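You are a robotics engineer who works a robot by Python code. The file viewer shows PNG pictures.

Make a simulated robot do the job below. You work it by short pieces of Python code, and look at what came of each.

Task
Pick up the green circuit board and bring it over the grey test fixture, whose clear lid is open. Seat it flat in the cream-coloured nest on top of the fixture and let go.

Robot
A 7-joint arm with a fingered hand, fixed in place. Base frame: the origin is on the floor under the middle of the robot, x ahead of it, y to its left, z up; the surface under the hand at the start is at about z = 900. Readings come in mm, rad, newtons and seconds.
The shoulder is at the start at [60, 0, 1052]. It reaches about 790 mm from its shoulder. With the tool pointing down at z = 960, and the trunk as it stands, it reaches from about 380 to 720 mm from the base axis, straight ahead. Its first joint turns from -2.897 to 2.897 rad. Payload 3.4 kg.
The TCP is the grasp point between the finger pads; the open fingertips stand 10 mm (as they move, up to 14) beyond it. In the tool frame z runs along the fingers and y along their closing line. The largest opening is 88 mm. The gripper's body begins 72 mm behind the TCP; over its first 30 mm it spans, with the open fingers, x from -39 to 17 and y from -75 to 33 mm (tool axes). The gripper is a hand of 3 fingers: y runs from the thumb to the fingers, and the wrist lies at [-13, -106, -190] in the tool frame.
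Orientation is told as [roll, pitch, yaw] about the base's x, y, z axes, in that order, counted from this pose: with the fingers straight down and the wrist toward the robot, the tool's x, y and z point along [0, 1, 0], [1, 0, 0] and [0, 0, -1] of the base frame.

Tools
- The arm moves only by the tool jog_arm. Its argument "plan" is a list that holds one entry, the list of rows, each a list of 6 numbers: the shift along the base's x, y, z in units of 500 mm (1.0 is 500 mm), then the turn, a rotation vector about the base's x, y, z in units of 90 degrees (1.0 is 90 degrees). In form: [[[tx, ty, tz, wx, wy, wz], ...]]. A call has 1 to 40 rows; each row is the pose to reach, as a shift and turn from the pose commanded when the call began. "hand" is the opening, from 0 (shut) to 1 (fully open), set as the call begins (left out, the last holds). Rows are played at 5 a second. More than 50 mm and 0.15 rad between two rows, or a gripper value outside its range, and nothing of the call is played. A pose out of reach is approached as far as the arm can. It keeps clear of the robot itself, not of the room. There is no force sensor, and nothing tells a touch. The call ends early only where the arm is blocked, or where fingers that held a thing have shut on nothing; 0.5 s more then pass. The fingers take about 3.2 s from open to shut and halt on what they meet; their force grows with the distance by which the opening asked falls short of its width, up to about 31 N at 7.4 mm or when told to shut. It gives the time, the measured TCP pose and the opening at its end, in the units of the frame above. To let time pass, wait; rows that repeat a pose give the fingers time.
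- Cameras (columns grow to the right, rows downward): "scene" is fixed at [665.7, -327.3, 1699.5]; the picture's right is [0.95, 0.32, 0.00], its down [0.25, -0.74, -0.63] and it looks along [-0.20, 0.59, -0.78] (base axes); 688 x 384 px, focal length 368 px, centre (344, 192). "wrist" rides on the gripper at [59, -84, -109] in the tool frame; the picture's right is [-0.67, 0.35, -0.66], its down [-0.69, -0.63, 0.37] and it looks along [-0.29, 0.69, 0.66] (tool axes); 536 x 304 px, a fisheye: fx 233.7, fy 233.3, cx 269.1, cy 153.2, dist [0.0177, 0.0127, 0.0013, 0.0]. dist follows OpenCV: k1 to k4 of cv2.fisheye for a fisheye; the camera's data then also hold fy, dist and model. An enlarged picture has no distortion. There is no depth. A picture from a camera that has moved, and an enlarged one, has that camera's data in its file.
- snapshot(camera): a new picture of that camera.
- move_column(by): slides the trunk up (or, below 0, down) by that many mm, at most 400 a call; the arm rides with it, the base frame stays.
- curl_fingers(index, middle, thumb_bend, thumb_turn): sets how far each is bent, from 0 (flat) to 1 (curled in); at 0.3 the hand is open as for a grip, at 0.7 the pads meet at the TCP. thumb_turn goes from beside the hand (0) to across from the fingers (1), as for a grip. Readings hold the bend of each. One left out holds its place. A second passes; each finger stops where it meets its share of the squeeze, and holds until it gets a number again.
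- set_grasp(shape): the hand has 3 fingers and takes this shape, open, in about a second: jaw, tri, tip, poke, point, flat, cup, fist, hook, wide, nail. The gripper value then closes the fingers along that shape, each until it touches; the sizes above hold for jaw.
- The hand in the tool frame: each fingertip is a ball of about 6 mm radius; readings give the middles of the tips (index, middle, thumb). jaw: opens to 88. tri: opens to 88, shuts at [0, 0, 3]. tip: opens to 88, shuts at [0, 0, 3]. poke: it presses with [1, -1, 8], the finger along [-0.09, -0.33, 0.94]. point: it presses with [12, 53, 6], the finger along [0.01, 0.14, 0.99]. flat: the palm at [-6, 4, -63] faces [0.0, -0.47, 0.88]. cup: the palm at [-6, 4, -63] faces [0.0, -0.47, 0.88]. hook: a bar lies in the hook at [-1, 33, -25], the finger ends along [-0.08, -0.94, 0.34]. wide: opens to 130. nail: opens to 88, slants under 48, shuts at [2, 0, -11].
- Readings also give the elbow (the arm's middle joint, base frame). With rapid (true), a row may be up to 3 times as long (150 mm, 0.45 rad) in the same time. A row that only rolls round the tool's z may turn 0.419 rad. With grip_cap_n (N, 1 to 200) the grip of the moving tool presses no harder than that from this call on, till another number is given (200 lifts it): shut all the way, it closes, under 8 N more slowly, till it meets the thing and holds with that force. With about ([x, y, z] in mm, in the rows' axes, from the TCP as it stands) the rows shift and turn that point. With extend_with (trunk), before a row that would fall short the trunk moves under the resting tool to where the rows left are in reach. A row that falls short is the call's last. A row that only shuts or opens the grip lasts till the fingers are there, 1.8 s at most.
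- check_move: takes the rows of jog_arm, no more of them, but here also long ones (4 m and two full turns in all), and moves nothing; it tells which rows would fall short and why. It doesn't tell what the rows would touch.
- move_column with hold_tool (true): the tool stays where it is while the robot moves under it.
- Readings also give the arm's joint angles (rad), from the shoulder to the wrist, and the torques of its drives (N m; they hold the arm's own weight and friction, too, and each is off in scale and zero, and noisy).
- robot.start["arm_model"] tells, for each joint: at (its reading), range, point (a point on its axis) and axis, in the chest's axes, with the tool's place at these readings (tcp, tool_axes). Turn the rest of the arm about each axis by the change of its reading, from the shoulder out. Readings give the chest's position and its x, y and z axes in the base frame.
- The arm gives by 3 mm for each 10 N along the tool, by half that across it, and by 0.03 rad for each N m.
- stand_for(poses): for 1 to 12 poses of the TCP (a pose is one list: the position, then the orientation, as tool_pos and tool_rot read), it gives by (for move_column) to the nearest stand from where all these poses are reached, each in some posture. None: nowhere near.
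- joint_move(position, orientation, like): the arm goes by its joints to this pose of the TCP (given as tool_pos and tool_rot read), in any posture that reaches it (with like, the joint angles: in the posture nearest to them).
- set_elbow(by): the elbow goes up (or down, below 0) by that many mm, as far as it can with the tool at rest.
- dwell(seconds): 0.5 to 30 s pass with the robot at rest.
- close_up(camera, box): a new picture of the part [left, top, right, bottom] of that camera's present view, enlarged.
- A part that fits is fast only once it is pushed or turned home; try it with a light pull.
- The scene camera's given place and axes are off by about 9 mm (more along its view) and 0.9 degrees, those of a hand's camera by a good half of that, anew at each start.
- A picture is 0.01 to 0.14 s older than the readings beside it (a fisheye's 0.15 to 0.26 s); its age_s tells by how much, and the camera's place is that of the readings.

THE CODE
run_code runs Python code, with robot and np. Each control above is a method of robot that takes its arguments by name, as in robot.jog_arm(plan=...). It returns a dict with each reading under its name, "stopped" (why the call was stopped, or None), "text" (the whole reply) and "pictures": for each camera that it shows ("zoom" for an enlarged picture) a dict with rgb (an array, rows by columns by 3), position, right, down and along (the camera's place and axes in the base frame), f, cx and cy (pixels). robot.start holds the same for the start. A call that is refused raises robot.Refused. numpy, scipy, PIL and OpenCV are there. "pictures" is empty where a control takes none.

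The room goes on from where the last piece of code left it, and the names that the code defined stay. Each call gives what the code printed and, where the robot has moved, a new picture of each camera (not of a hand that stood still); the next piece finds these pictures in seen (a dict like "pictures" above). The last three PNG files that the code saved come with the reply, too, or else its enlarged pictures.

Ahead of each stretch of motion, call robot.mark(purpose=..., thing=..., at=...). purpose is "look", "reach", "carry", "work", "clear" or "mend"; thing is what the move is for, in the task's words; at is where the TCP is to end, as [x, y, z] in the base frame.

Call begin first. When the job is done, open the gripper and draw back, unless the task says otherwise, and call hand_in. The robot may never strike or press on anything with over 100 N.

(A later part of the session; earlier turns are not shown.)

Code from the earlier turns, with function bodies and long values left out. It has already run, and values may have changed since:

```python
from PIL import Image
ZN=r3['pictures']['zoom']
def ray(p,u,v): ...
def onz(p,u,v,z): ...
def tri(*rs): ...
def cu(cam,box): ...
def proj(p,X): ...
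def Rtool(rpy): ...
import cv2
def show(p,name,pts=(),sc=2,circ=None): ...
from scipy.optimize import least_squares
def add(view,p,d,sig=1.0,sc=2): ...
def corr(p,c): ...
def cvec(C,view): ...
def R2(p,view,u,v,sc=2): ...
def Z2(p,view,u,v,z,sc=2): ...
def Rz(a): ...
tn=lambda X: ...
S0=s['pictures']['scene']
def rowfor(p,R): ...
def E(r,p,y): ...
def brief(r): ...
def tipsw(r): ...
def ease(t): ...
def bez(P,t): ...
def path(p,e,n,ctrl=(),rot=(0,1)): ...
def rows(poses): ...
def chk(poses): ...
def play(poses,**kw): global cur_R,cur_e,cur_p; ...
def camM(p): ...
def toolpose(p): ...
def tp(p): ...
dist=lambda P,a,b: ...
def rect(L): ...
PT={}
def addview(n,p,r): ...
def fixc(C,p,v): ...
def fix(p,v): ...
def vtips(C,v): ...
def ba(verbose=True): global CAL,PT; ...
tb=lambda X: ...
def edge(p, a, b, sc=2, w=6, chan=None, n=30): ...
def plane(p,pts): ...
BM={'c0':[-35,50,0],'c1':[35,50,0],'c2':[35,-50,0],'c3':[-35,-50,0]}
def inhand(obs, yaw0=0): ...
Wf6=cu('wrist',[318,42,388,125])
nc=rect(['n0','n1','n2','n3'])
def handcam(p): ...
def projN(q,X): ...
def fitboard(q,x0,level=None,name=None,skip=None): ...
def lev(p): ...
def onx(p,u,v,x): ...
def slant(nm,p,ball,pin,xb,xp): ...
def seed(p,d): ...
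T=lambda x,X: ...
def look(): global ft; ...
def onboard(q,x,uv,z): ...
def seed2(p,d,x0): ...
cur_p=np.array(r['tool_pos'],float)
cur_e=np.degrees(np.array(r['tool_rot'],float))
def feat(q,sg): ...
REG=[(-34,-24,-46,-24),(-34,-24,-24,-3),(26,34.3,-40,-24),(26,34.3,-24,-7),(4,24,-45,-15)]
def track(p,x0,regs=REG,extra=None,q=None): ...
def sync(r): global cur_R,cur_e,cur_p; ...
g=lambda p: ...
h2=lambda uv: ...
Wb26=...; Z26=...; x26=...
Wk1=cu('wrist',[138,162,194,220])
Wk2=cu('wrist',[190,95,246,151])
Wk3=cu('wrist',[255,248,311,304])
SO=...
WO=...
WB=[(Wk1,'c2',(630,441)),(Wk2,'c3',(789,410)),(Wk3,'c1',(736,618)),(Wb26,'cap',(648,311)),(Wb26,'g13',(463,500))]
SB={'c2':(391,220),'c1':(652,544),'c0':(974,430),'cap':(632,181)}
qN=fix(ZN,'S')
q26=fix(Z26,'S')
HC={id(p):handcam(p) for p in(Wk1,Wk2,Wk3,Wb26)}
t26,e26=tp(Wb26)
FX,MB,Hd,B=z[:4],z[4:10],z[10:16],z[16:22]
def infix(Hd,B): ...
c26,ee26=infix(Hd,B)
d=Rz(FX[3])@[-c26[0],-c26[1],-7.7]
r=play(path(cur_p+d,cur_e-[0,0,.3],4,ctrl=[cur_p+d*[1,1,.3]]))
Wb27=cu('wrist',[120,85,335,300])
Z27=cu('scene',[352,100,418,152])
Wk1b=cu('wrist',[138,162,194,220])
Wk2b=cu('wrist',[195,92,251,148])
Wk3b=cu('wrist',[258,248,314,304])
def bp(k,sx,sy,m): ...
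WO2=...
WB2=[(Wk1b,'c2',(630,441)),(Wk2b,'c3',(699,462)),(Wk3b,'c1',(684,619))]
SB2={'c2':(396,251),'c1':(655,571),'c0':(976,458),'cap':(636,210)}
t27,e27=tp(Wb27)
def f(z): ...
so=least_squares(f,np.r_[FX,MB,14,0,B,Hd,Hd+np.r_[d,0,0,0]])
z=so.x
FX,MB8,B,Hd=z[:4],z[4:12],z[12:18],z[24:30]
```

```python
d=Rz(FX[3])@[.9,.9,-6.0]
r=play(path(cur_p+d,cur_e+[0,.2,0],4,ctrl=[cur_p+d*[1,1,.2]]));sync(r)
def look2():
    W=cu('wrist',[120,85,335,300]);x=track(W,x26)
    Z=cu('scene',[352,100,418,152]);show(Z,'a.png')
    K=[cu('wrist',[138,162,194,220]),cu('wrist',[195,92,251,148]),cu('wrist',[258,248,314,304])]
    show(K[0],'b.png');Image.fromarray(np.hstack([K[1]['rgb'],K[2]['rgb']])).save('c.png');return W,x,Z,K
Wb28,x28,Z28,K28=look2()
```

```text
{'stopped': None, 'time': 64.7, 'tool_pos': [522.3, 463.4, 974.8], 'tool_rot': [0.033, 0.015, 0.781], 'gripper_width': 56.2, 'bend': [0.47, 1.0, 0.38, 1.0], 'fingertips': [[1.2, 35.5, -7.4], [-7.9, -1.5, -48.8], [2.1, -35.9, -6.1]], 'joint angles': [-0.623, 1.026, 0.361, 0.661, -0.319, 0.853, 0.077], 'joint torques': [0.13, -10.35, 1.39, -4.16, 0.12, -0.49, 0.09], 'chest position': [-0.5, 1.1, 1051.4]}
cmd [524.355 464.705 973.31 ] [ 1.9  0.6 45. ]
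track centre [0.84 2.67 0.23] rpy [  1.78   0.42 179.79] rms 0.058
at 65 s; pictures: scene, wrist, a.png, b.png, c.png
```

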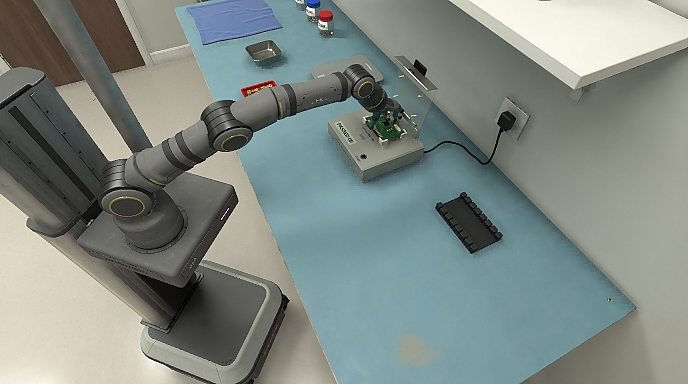

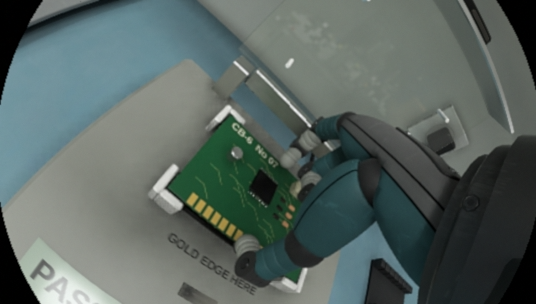

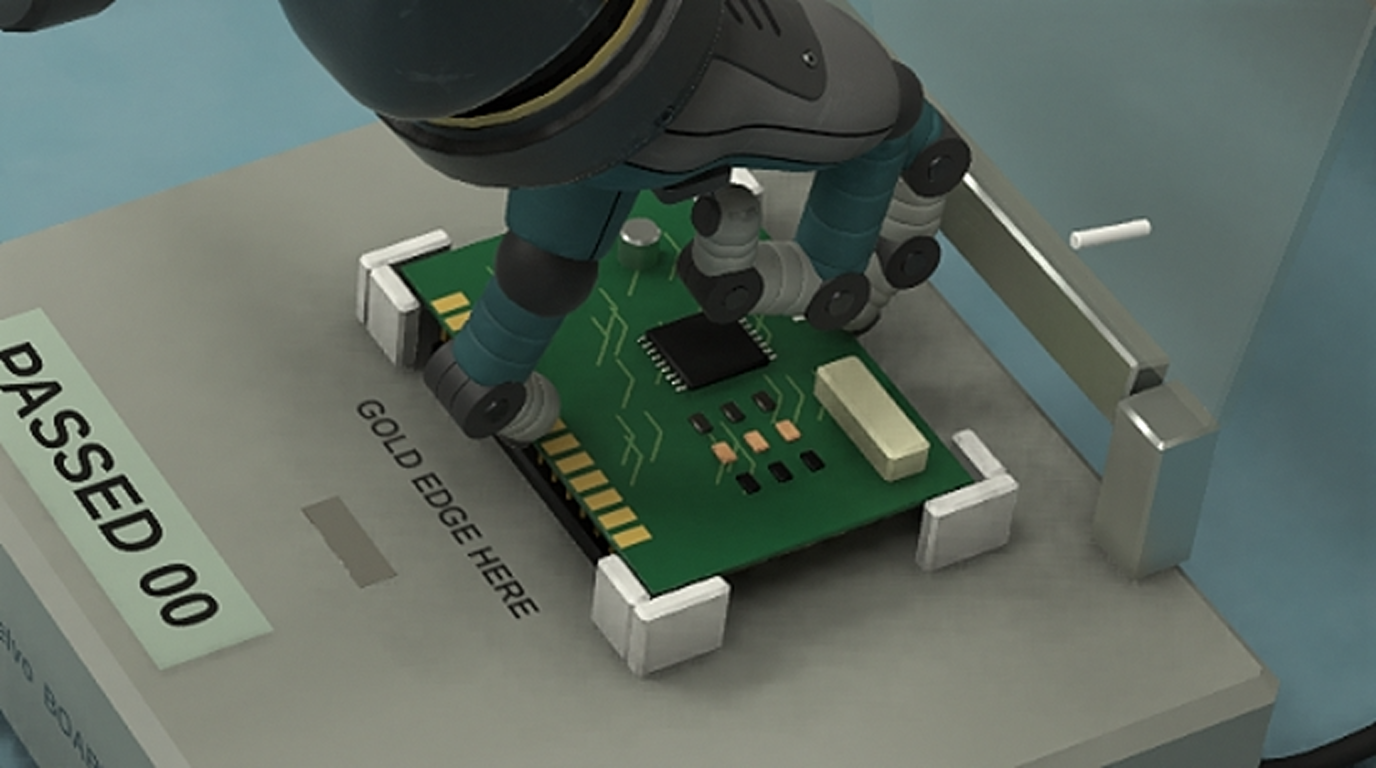

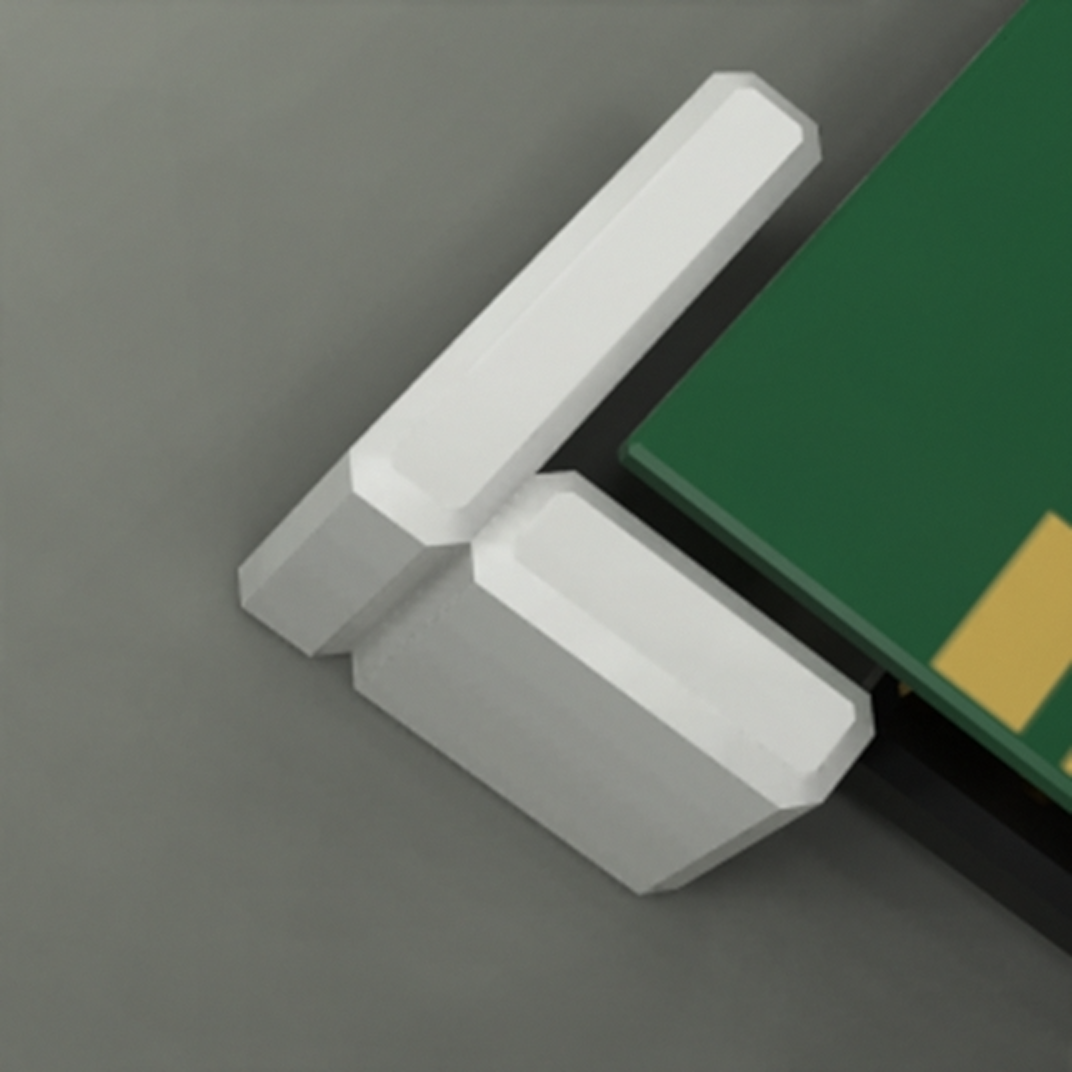

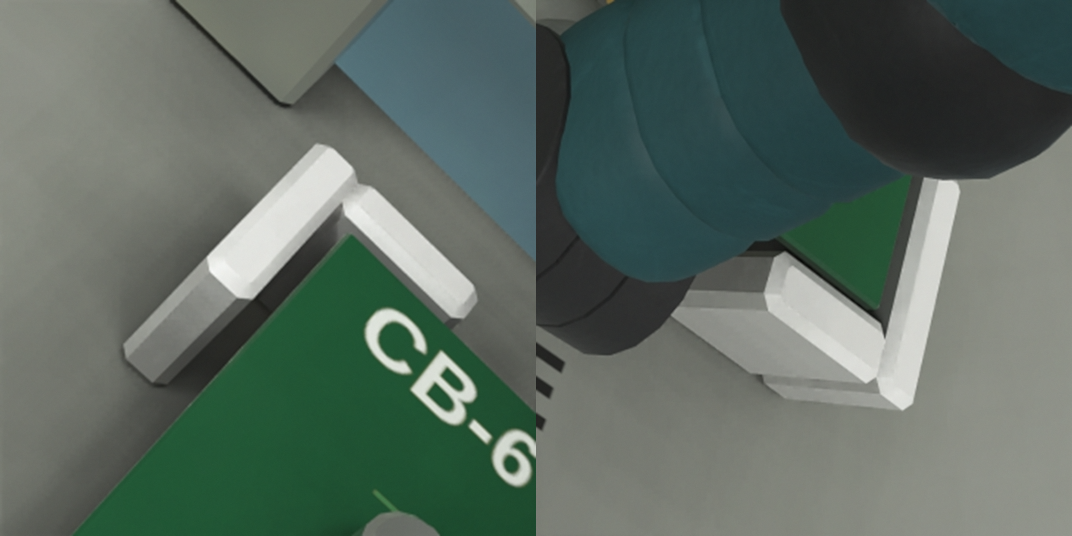

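```python
def handfit(wo,H0):
    W=lambda X:FX[:3]+Rz(FX[3])@X;Q=[(handcam(p),L) for p,L in wo]
    def f(Hd):
        Hi=E(*Hd[3:]).inv()
        return np.concatenate([projN(q,Hi.apply(W(bp(k,sx,sy,MB8))-Hd[:3]))-h2((u,v)) for q,L in Q for k,sx,sy,u,v in L])
    so=least_squares(f,H0);print('hand',so.x,so.fun.std());return so.x
H28=handfit([(K28[0],[('so',-1,1,424,488),('si',-1,1,779,105),('lc',-1,1,534,520),('lf',-1,1,835,747),('sob',-1,1,276,631),('lcb',-1,1,355,688),('lfb',-1,1,640,894),('lct',-1,1,476,579),('lft',-1,1,780,807),('sot1',-1,1,353,490),('sot2',-1,1,427,545)]),
 (K28[1],[('si',1,1,474,548),('so',1,1,680,316),('sib',1,1,277,742),('lc',1,1,726,390),('lf',1,1,928,586)]),(K28[2],[('so',-1,-1,746,783),('sot1',-1,-1,731,819),('sot2',-1,-1,687,786),('lct',-1,-1,661,765),('lft',-1,-1,464,612)])],Hd)
c28,ee28=infix(H28,B)
dz=-(c28[2]-1.6-10.0)-.7;print(dz)
assert -7<dz<-1.5
r=play(path(cur_p+[0,0,dz],cur_e-[0,ee28[1]*.5,0],4));sync(r)
Wb29,x29,Z29,K29=look2()
```

```text
hand [522.527 463.386 974.444   1.763   0.672  44.701] 1.7798444212822881
c0 [ 34.29 -50.37  15.04]
c1 [-35.71 -49.77  15.31]
c2 [-34.85  50.23  15.51]
c3 [35.15 49.63 15.25]
centre [-0.28 -0.07 15.28] rpy [ 0.12  0.22 -0.49]
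-4.37542398787753
{'stopped': None, 'time': 65.8, 'tool_pos': [523.4, 461.5, 972.1], 'tool_rot': [0.033, 0.015, 0.783], 'gripper_width': 56.5, 'bend': [0.46, 1.0, 0.38, 1.0], 'fingertips': [[-0.5, 36.9, -5.8], [-7.9, -1.5, -48.8], [0.7, -35.1, -6.5]], 'joint angles': [-0.62, 1.025, 0.36, 0.677, -0.319, 0.84, 0.079], 'joint torques': [0.06, -9.12, 1.02, -3.19, 0.03, -0.16, 0.11], 'chest position': [-0.8, 0.9, 1051.5]}
cmd [524.355 464.705 968.935] [ 1.9   0.49 45.  ]
track centre [1.12 2.32 0.29] rpy [  2.04   0.2  179.52] rms 0.059
at 66 s; pictures: scene, wrist, a.png, b.png, c.png
```

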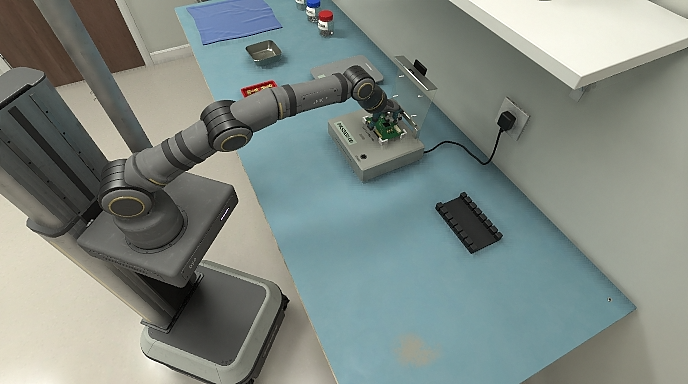

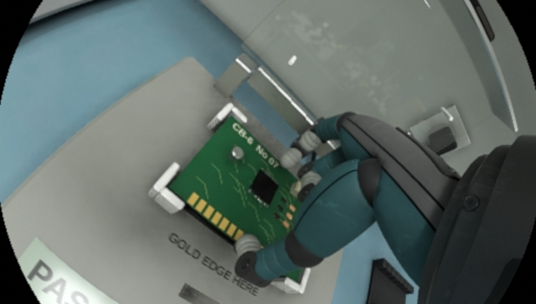

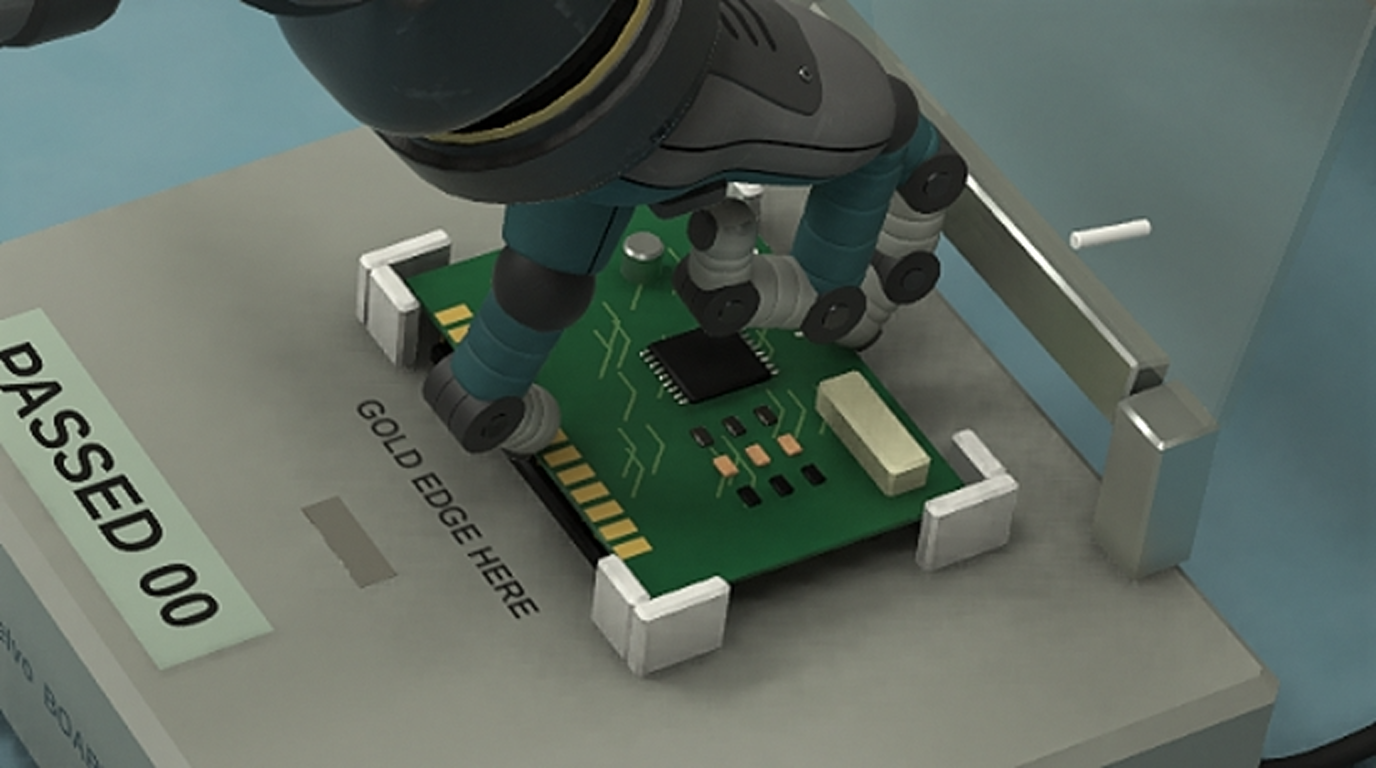

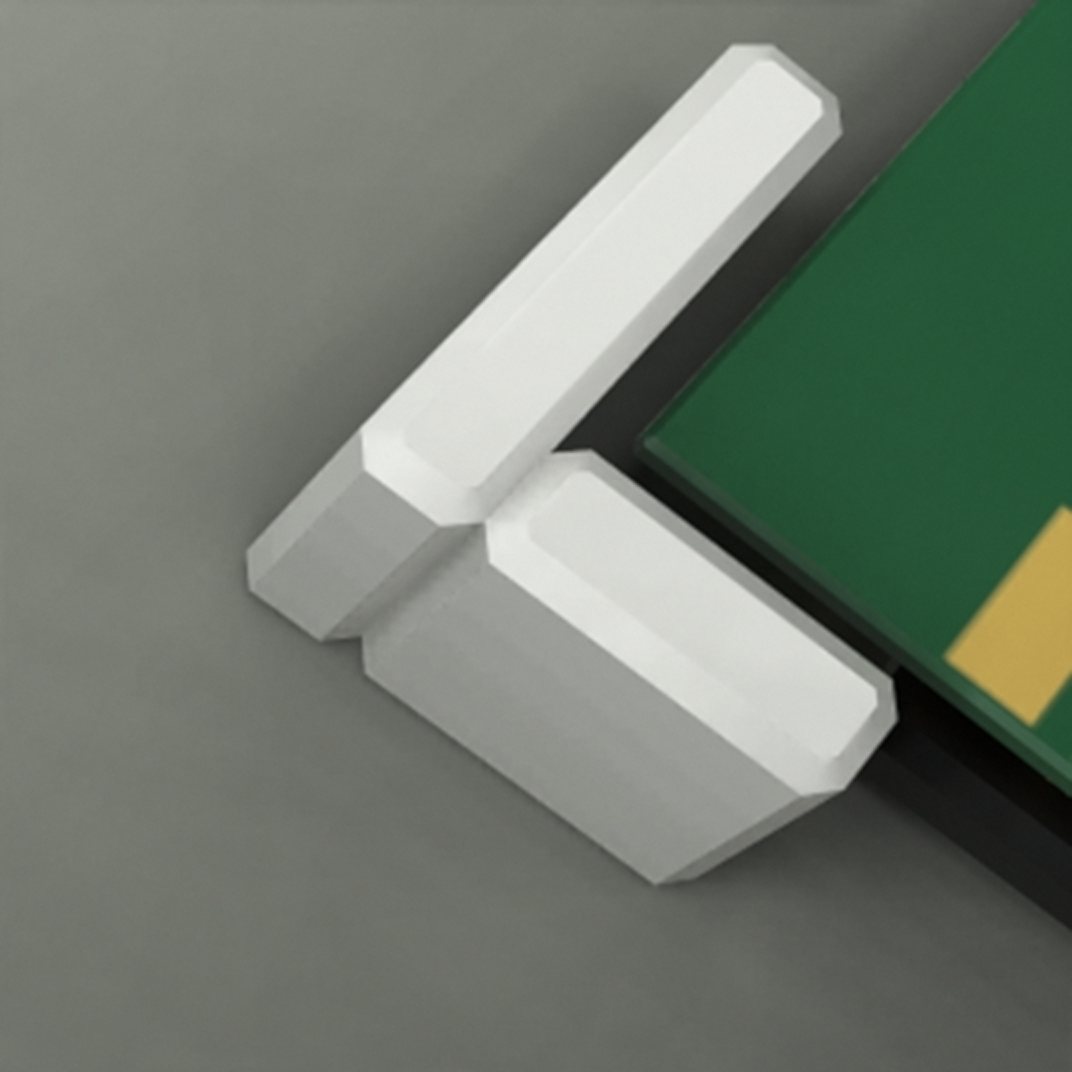

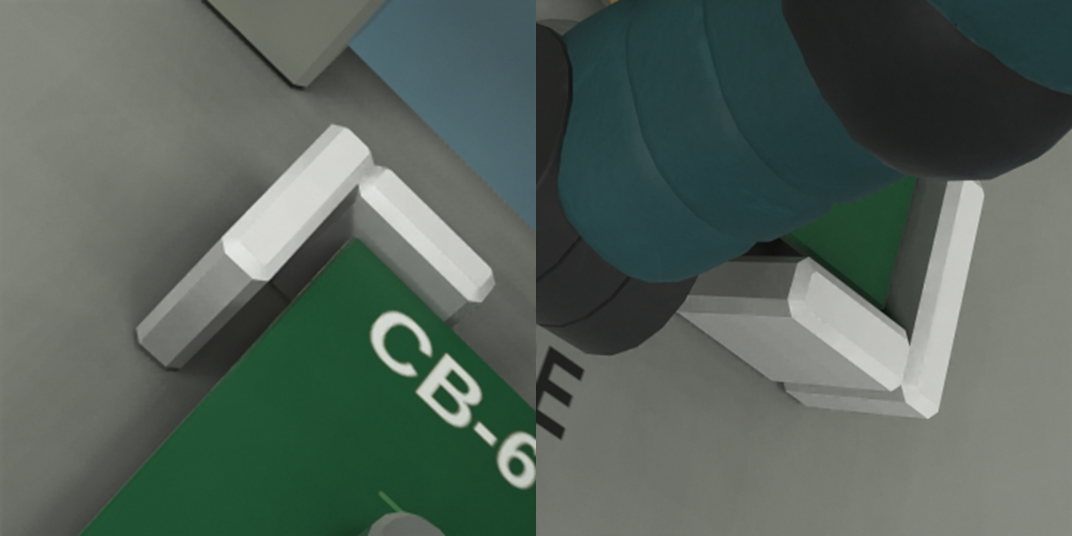

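```python
end=cur_p+Rz(45)@[-130,0,115]
robot.mark(purpose='clear',thing='green circuit board',at=[float(a) for a in end])
r=play([(cur_p+[0,0,z],cur_e) for z in(.8,2.2,3.2)],hand=0.73);sync(r)
if r['gripper_width']>61:
    r=play(path(end,[0,0,45],12,ctrl=[cur_p+[0,0,45],cur_p+[0,0,75]]));sync(r)
Z30=cu('scene',[355,100,425,150]);show(Z30,'a.png')
```

```text
{'stopped': None, 'time': 67.5, 'tool_pos': [523.1, 462.2, 973.2], 'tool_rot': [0.033, 0.015, 0.783], 'gripper_width': 63.8, 'bend': [0.4, 1.0, 0.38, 1.0], 'fingertips': [[-0.2, 40.8, -2.3], [-7.9, -1.5, -48.8], [0.4, -38.9, -2.5]], 'joint angles': [-0.621, 1.026, 0.36, 0.668, -0.319, 0.846, 0.077], 'joint torques': [-0.15, -10.33, 1.15, -4.15, 0.1, -0.42, 0.13], 'chest position': [-0.6, 1.0, 1051.4]}
cmd [524.355 464.705 972.135] [ 1.9   0.49 45.  ]
{'stopped': None, 'time': 70.4, 'tool_pos': [431.5, 368.4, 1085.3], 'tool_rot': [0.007, 0.001, 0.78], 'gripper_width': 63.5, 'bend': [0.43, 0.93, 0.38, 1.0], 'fingertips': [[-0.7, 37.2, -1.8], [-8.3, -2.6, -39.7], [0.4, -38.9, -2.5]], 'joint angles': [-0.407, 0.307, 0.428, 1.449, -0.168, 0.768, 0.079], 'joint torques': [-0.09, -6.35, 0.98, -4.57, 0.12, -0.33, 0.09], 'chest position': [-0.9, 0.7, 1051.4]}
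cmd [ 432.431  372.781 1083.935] [ 0.  0. 45.]
at 70 s; pictures: scene, wrist, a.png
```

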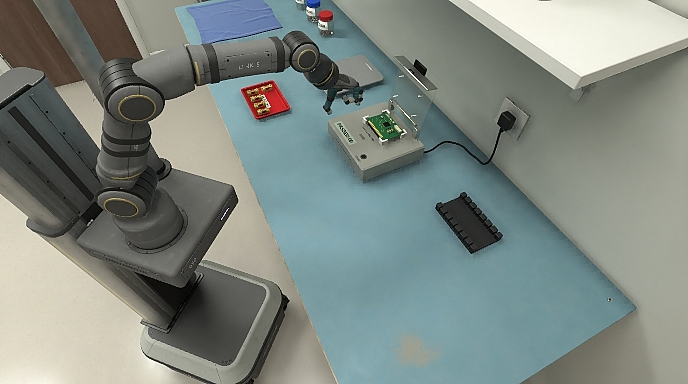

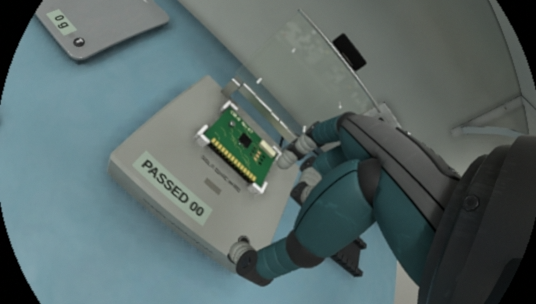

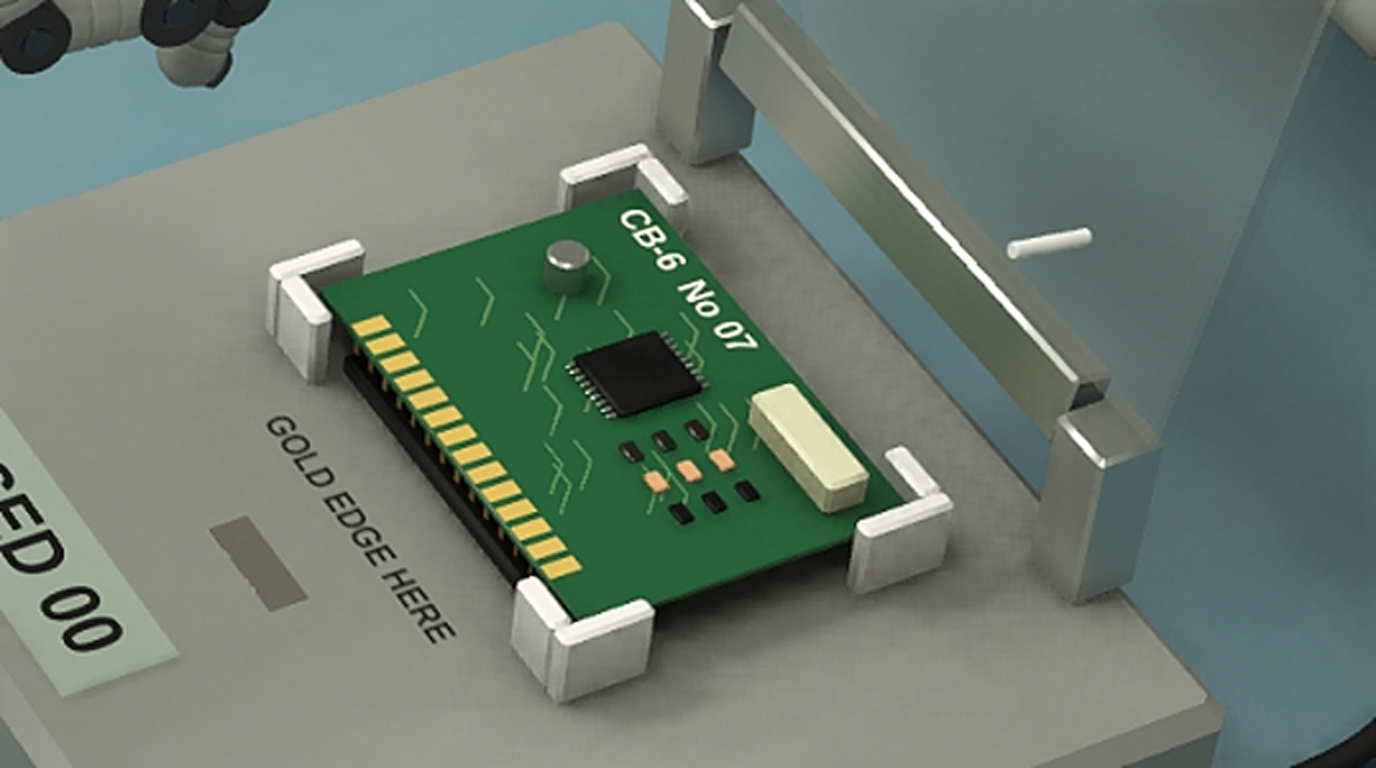

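```python
W30=cu('wrist',[190,95,290,198]);show(W30,'a.png')
q=fix(Z30,'S');ob={'c2':(320,290),'c3':(640,188),'cap':(567,254),'g13':(370,326),'o1':(655,481),'o3':(721,459)};BM['g0']=[31.5,36,0];ob['g0']=(562,568)
so=least_squares(lambda x:np.concatenate([projN(q,np.r_[x[:2],FX[2]+11.6]+E(*x[2:]).apply(BM[n]))-h2(uv) for n,uv in ob.items()]),[521,466,0,0,225])
print('offset',Rz(-FX[3])@np.r_[so.x[:2]-FX[:2],0],'rpy',so.x[2:]-[0,0,FX[3]+180],so.fun.round(1))
Image.fromarray(np.vstack([S0['rgb'],seen['scene']['rgb']])).save('b.png')
```

```text
offset [ 1.703 -0.177  0.   ] rpy [ 0.42  -1.289 -0.334] [-0.6 -0.9 -0.3  0.2  0.4  0.   0.2  0.9  0.5 -0.3  0.5 -0.3 -0.7  0.4]
at 70 s; pictures: a.png, b.png
```

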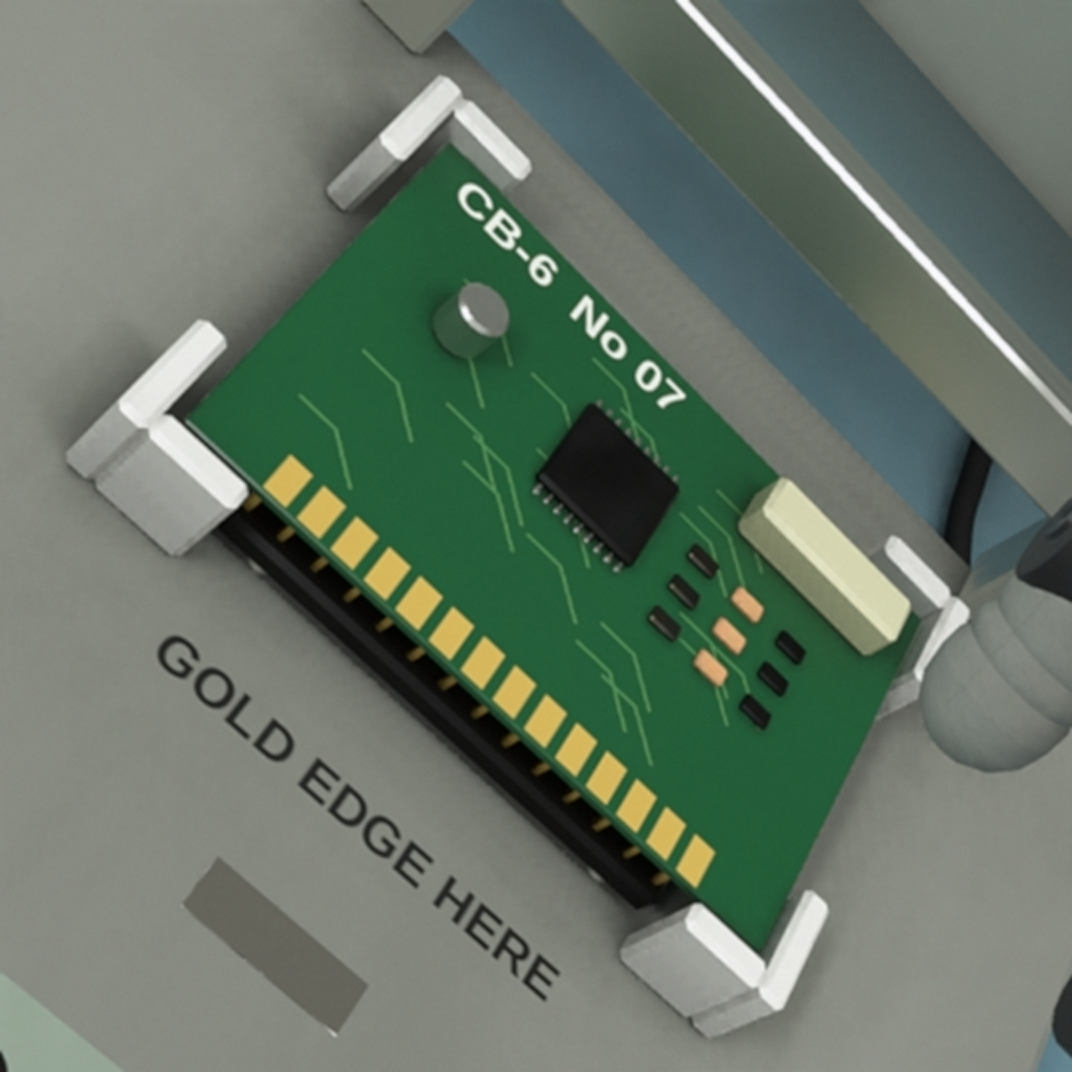

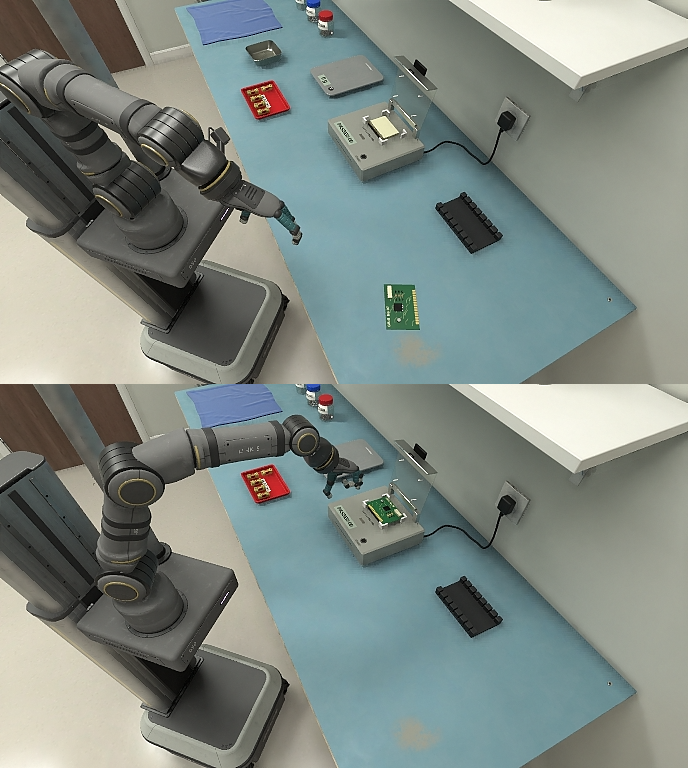

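```python
t30,e30=tp(W30)
H30=handfit([(W30,[('so',-1,1,137,412),('si',-1,1,214,329),('lc',-1,1,163,424),('lf',-1,1,238,497),('sob',-1,1,75,468),('lfb',-1,1,172,556),('si',1,1,399,144),('so',1,1,451,86),('sib',1,1,336,201),('lc',1,1,465,106),('lf',1,1,525,167),('lf',1,-1,893,541),('lf',-1,-1,697,912),('lc',-1,-1,760,972),('so',-1,-1,777,997),('si',-1,-1,820,899),('lfb',-1,-1,623,958)])],np.r_[t30,e30])
qw=handcam(W30)
xw=seed2(W30,{'c3':(451,144),'c2':(188,419),'cap':(485,308),'g13':(287,481),'g0':(695,861),'o1':(711,666),'o3':(748,603)},np.r_[E(*H30[3:]).inv().apply([522,467,971]-H30[:3]),0,0,180])
xw=track(W30,xw,regs=REG+[(26,34.3,-7,16),(26,34.3,16,39),(8,24,5,30)])
infix(H30,xw)
xs=track(Z30,np.r_[so.x[:2],971.2,0,0,224.8],regs=REG+[(26,34.3,-7,16),(26,33,16,39),(8,24,5,30)],q=fix(Z30,'S'))
```

```text
hand [ 431.584  372.244 1085.645    0.297    0.078   44.63 ] 0.8335036806950562
[ 132.27     1.89  -115.298    0.771   -1.315  179.783] [-0.1 -0.4 -0.5 -0.6 -0.1  0.9  0.5  0.3 -0.2 -0.2  0.3 -0.  -0.  -0.1]
track centre [ 131.1     2.25 -113.85] rpy [  0.47  -1.63 180.01] rms 0.074
c0 [ 35.95 -51.11  11.17]
c1 [-34.02 -50.58  13.25]
c2 [-33.27  49.41  12.96]
c3 [36.7  48.88 10.87]
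centre [ 1.34 -0.85 12.06] rpy [-0.17  1.71 -0.43]
track centre [521.61 471.5  967.39] rpy [ -0.17  -1.3  225.03] rms 0.083
at 70 s; pictures: none, as the robot has not moved
```

```python
tf=lambda X:Rz(-FX[3])@(X-FX[:3])
X,ee=tri(R2(ZN,'S',359,334),R2(Wf6,'W6',341,304));print('pin tip',tf(X),ee)
print('nest top',[tf(PT[f'n{i}']).round(1) for i in range(4)])
def wray(p,Hd,uv):
    o,d=ray(handcam(p),*h2(uv));return T(Hd,o),E(*Hd[3:]).apply(d)
X,ee=tri(R2(ZN,'S',359,334),wray(Wk1,z[18:24],(909,698)),R2(Wf6,'W6',341,304));print('pin tip',tf(X),ee)
def crop(p,c,w=34):
    q=fix(p,'S');uv=projN(q,FX[:3]+Rz(FX[3])@np.array(c,float));k=q['f']/2826.9
    M=np.array([[k/6,0,uv[0]-k*250/6],[0,k/6,uv[1]-k*250/6]]);im=cv2.warpAffine(p['rgb'],M,(500,500),flags=cv2.INTER_CUBIC|cv2.WARP_INVERSE_MAP)
    im=(255*(im/255.)**.6).astype(np.uint8);cv2.drawMarker(im,(250,250),(255,0,0),cv2.MARKER_CROSS,25,1);return im
Image.fromarray(np.vstack([np.hstack([crop(p,c) for p in(Z26,Z29,Z30)]) for c in([-34,-20,3],[-34,38,3])])).save('a.png')
show(cu('wrist',[190,120,235,165]),'b.png')
```

```text
pin tip [-31.888  36.061  11.347] [0.1, 0.1]
nest top [array([-25. ,  38.8,  10.3]), array([23.8, 39.7, 10.3]), array([ 23.8, -39.3,  10.3]), array([-24.7, -39.6,  10.3])]
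pin tip [-31.673  36.388  11.183] [0.1, 0.1, 0.1]
at 70 s; pictures: a.png, b.png
```

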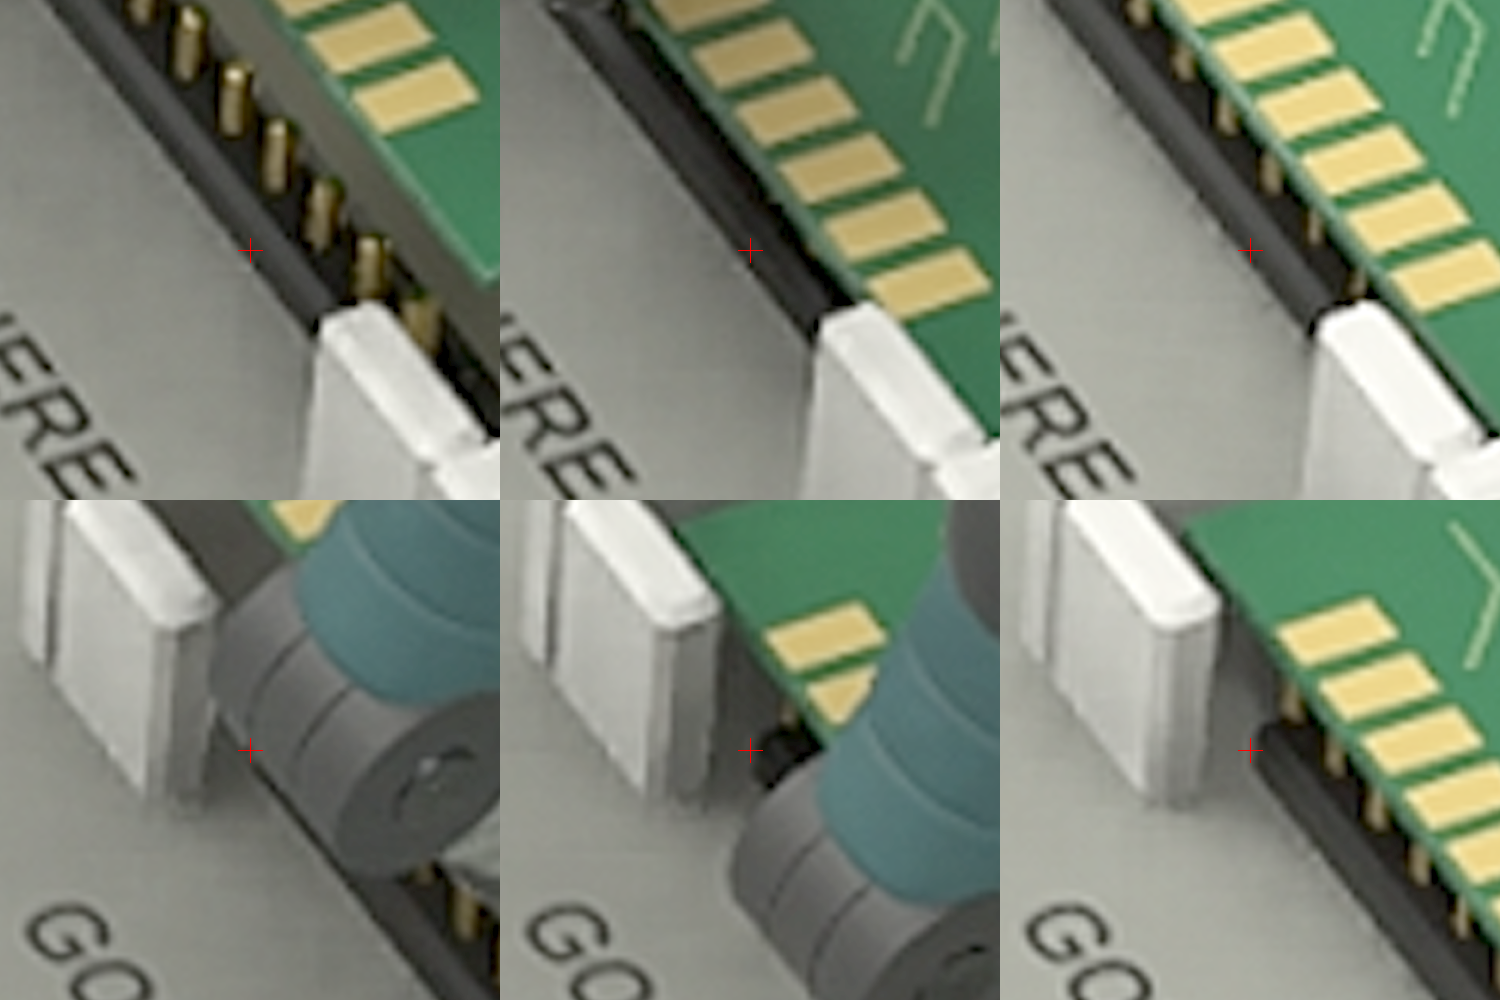

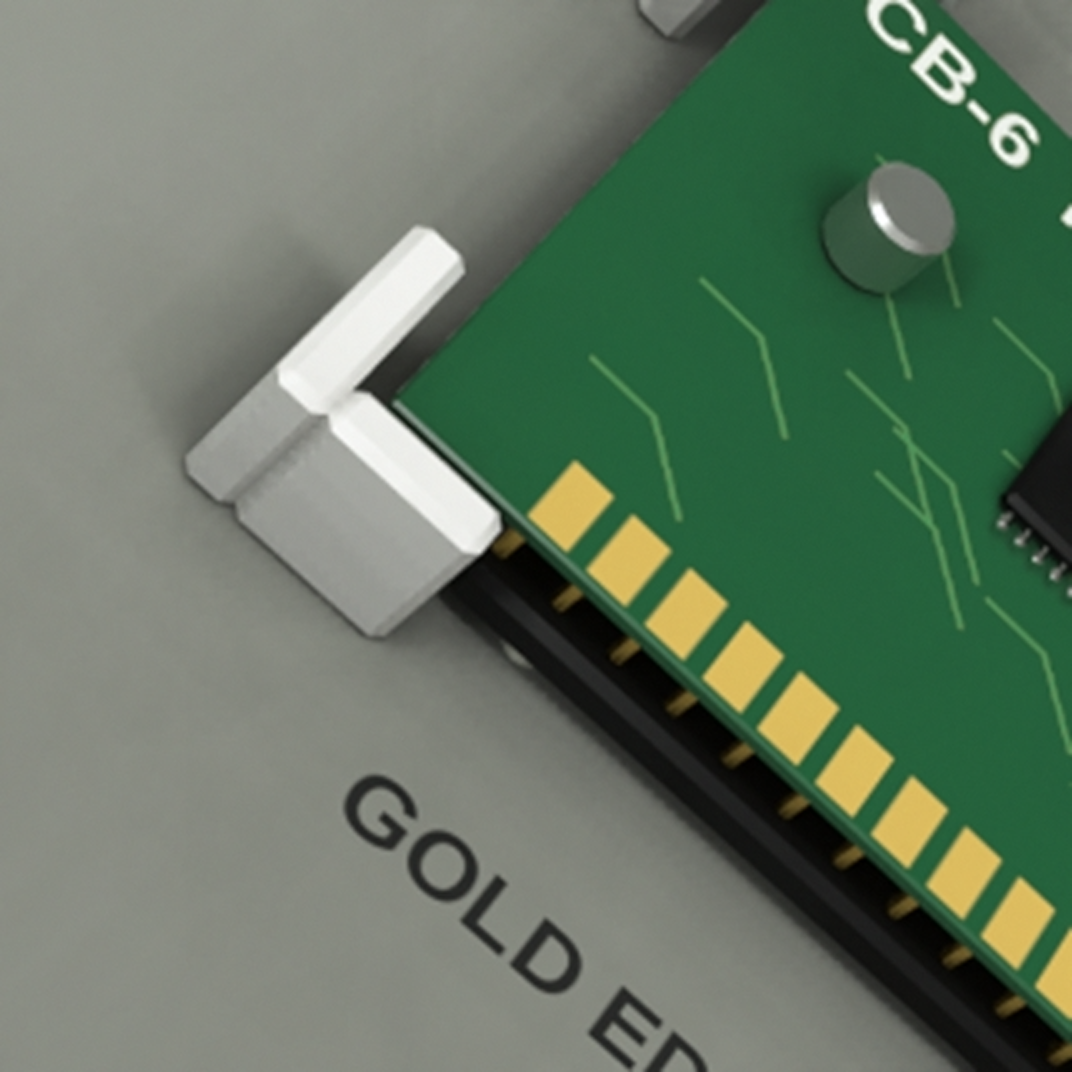

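Request:
hand_in()

```text
Handed in.
```

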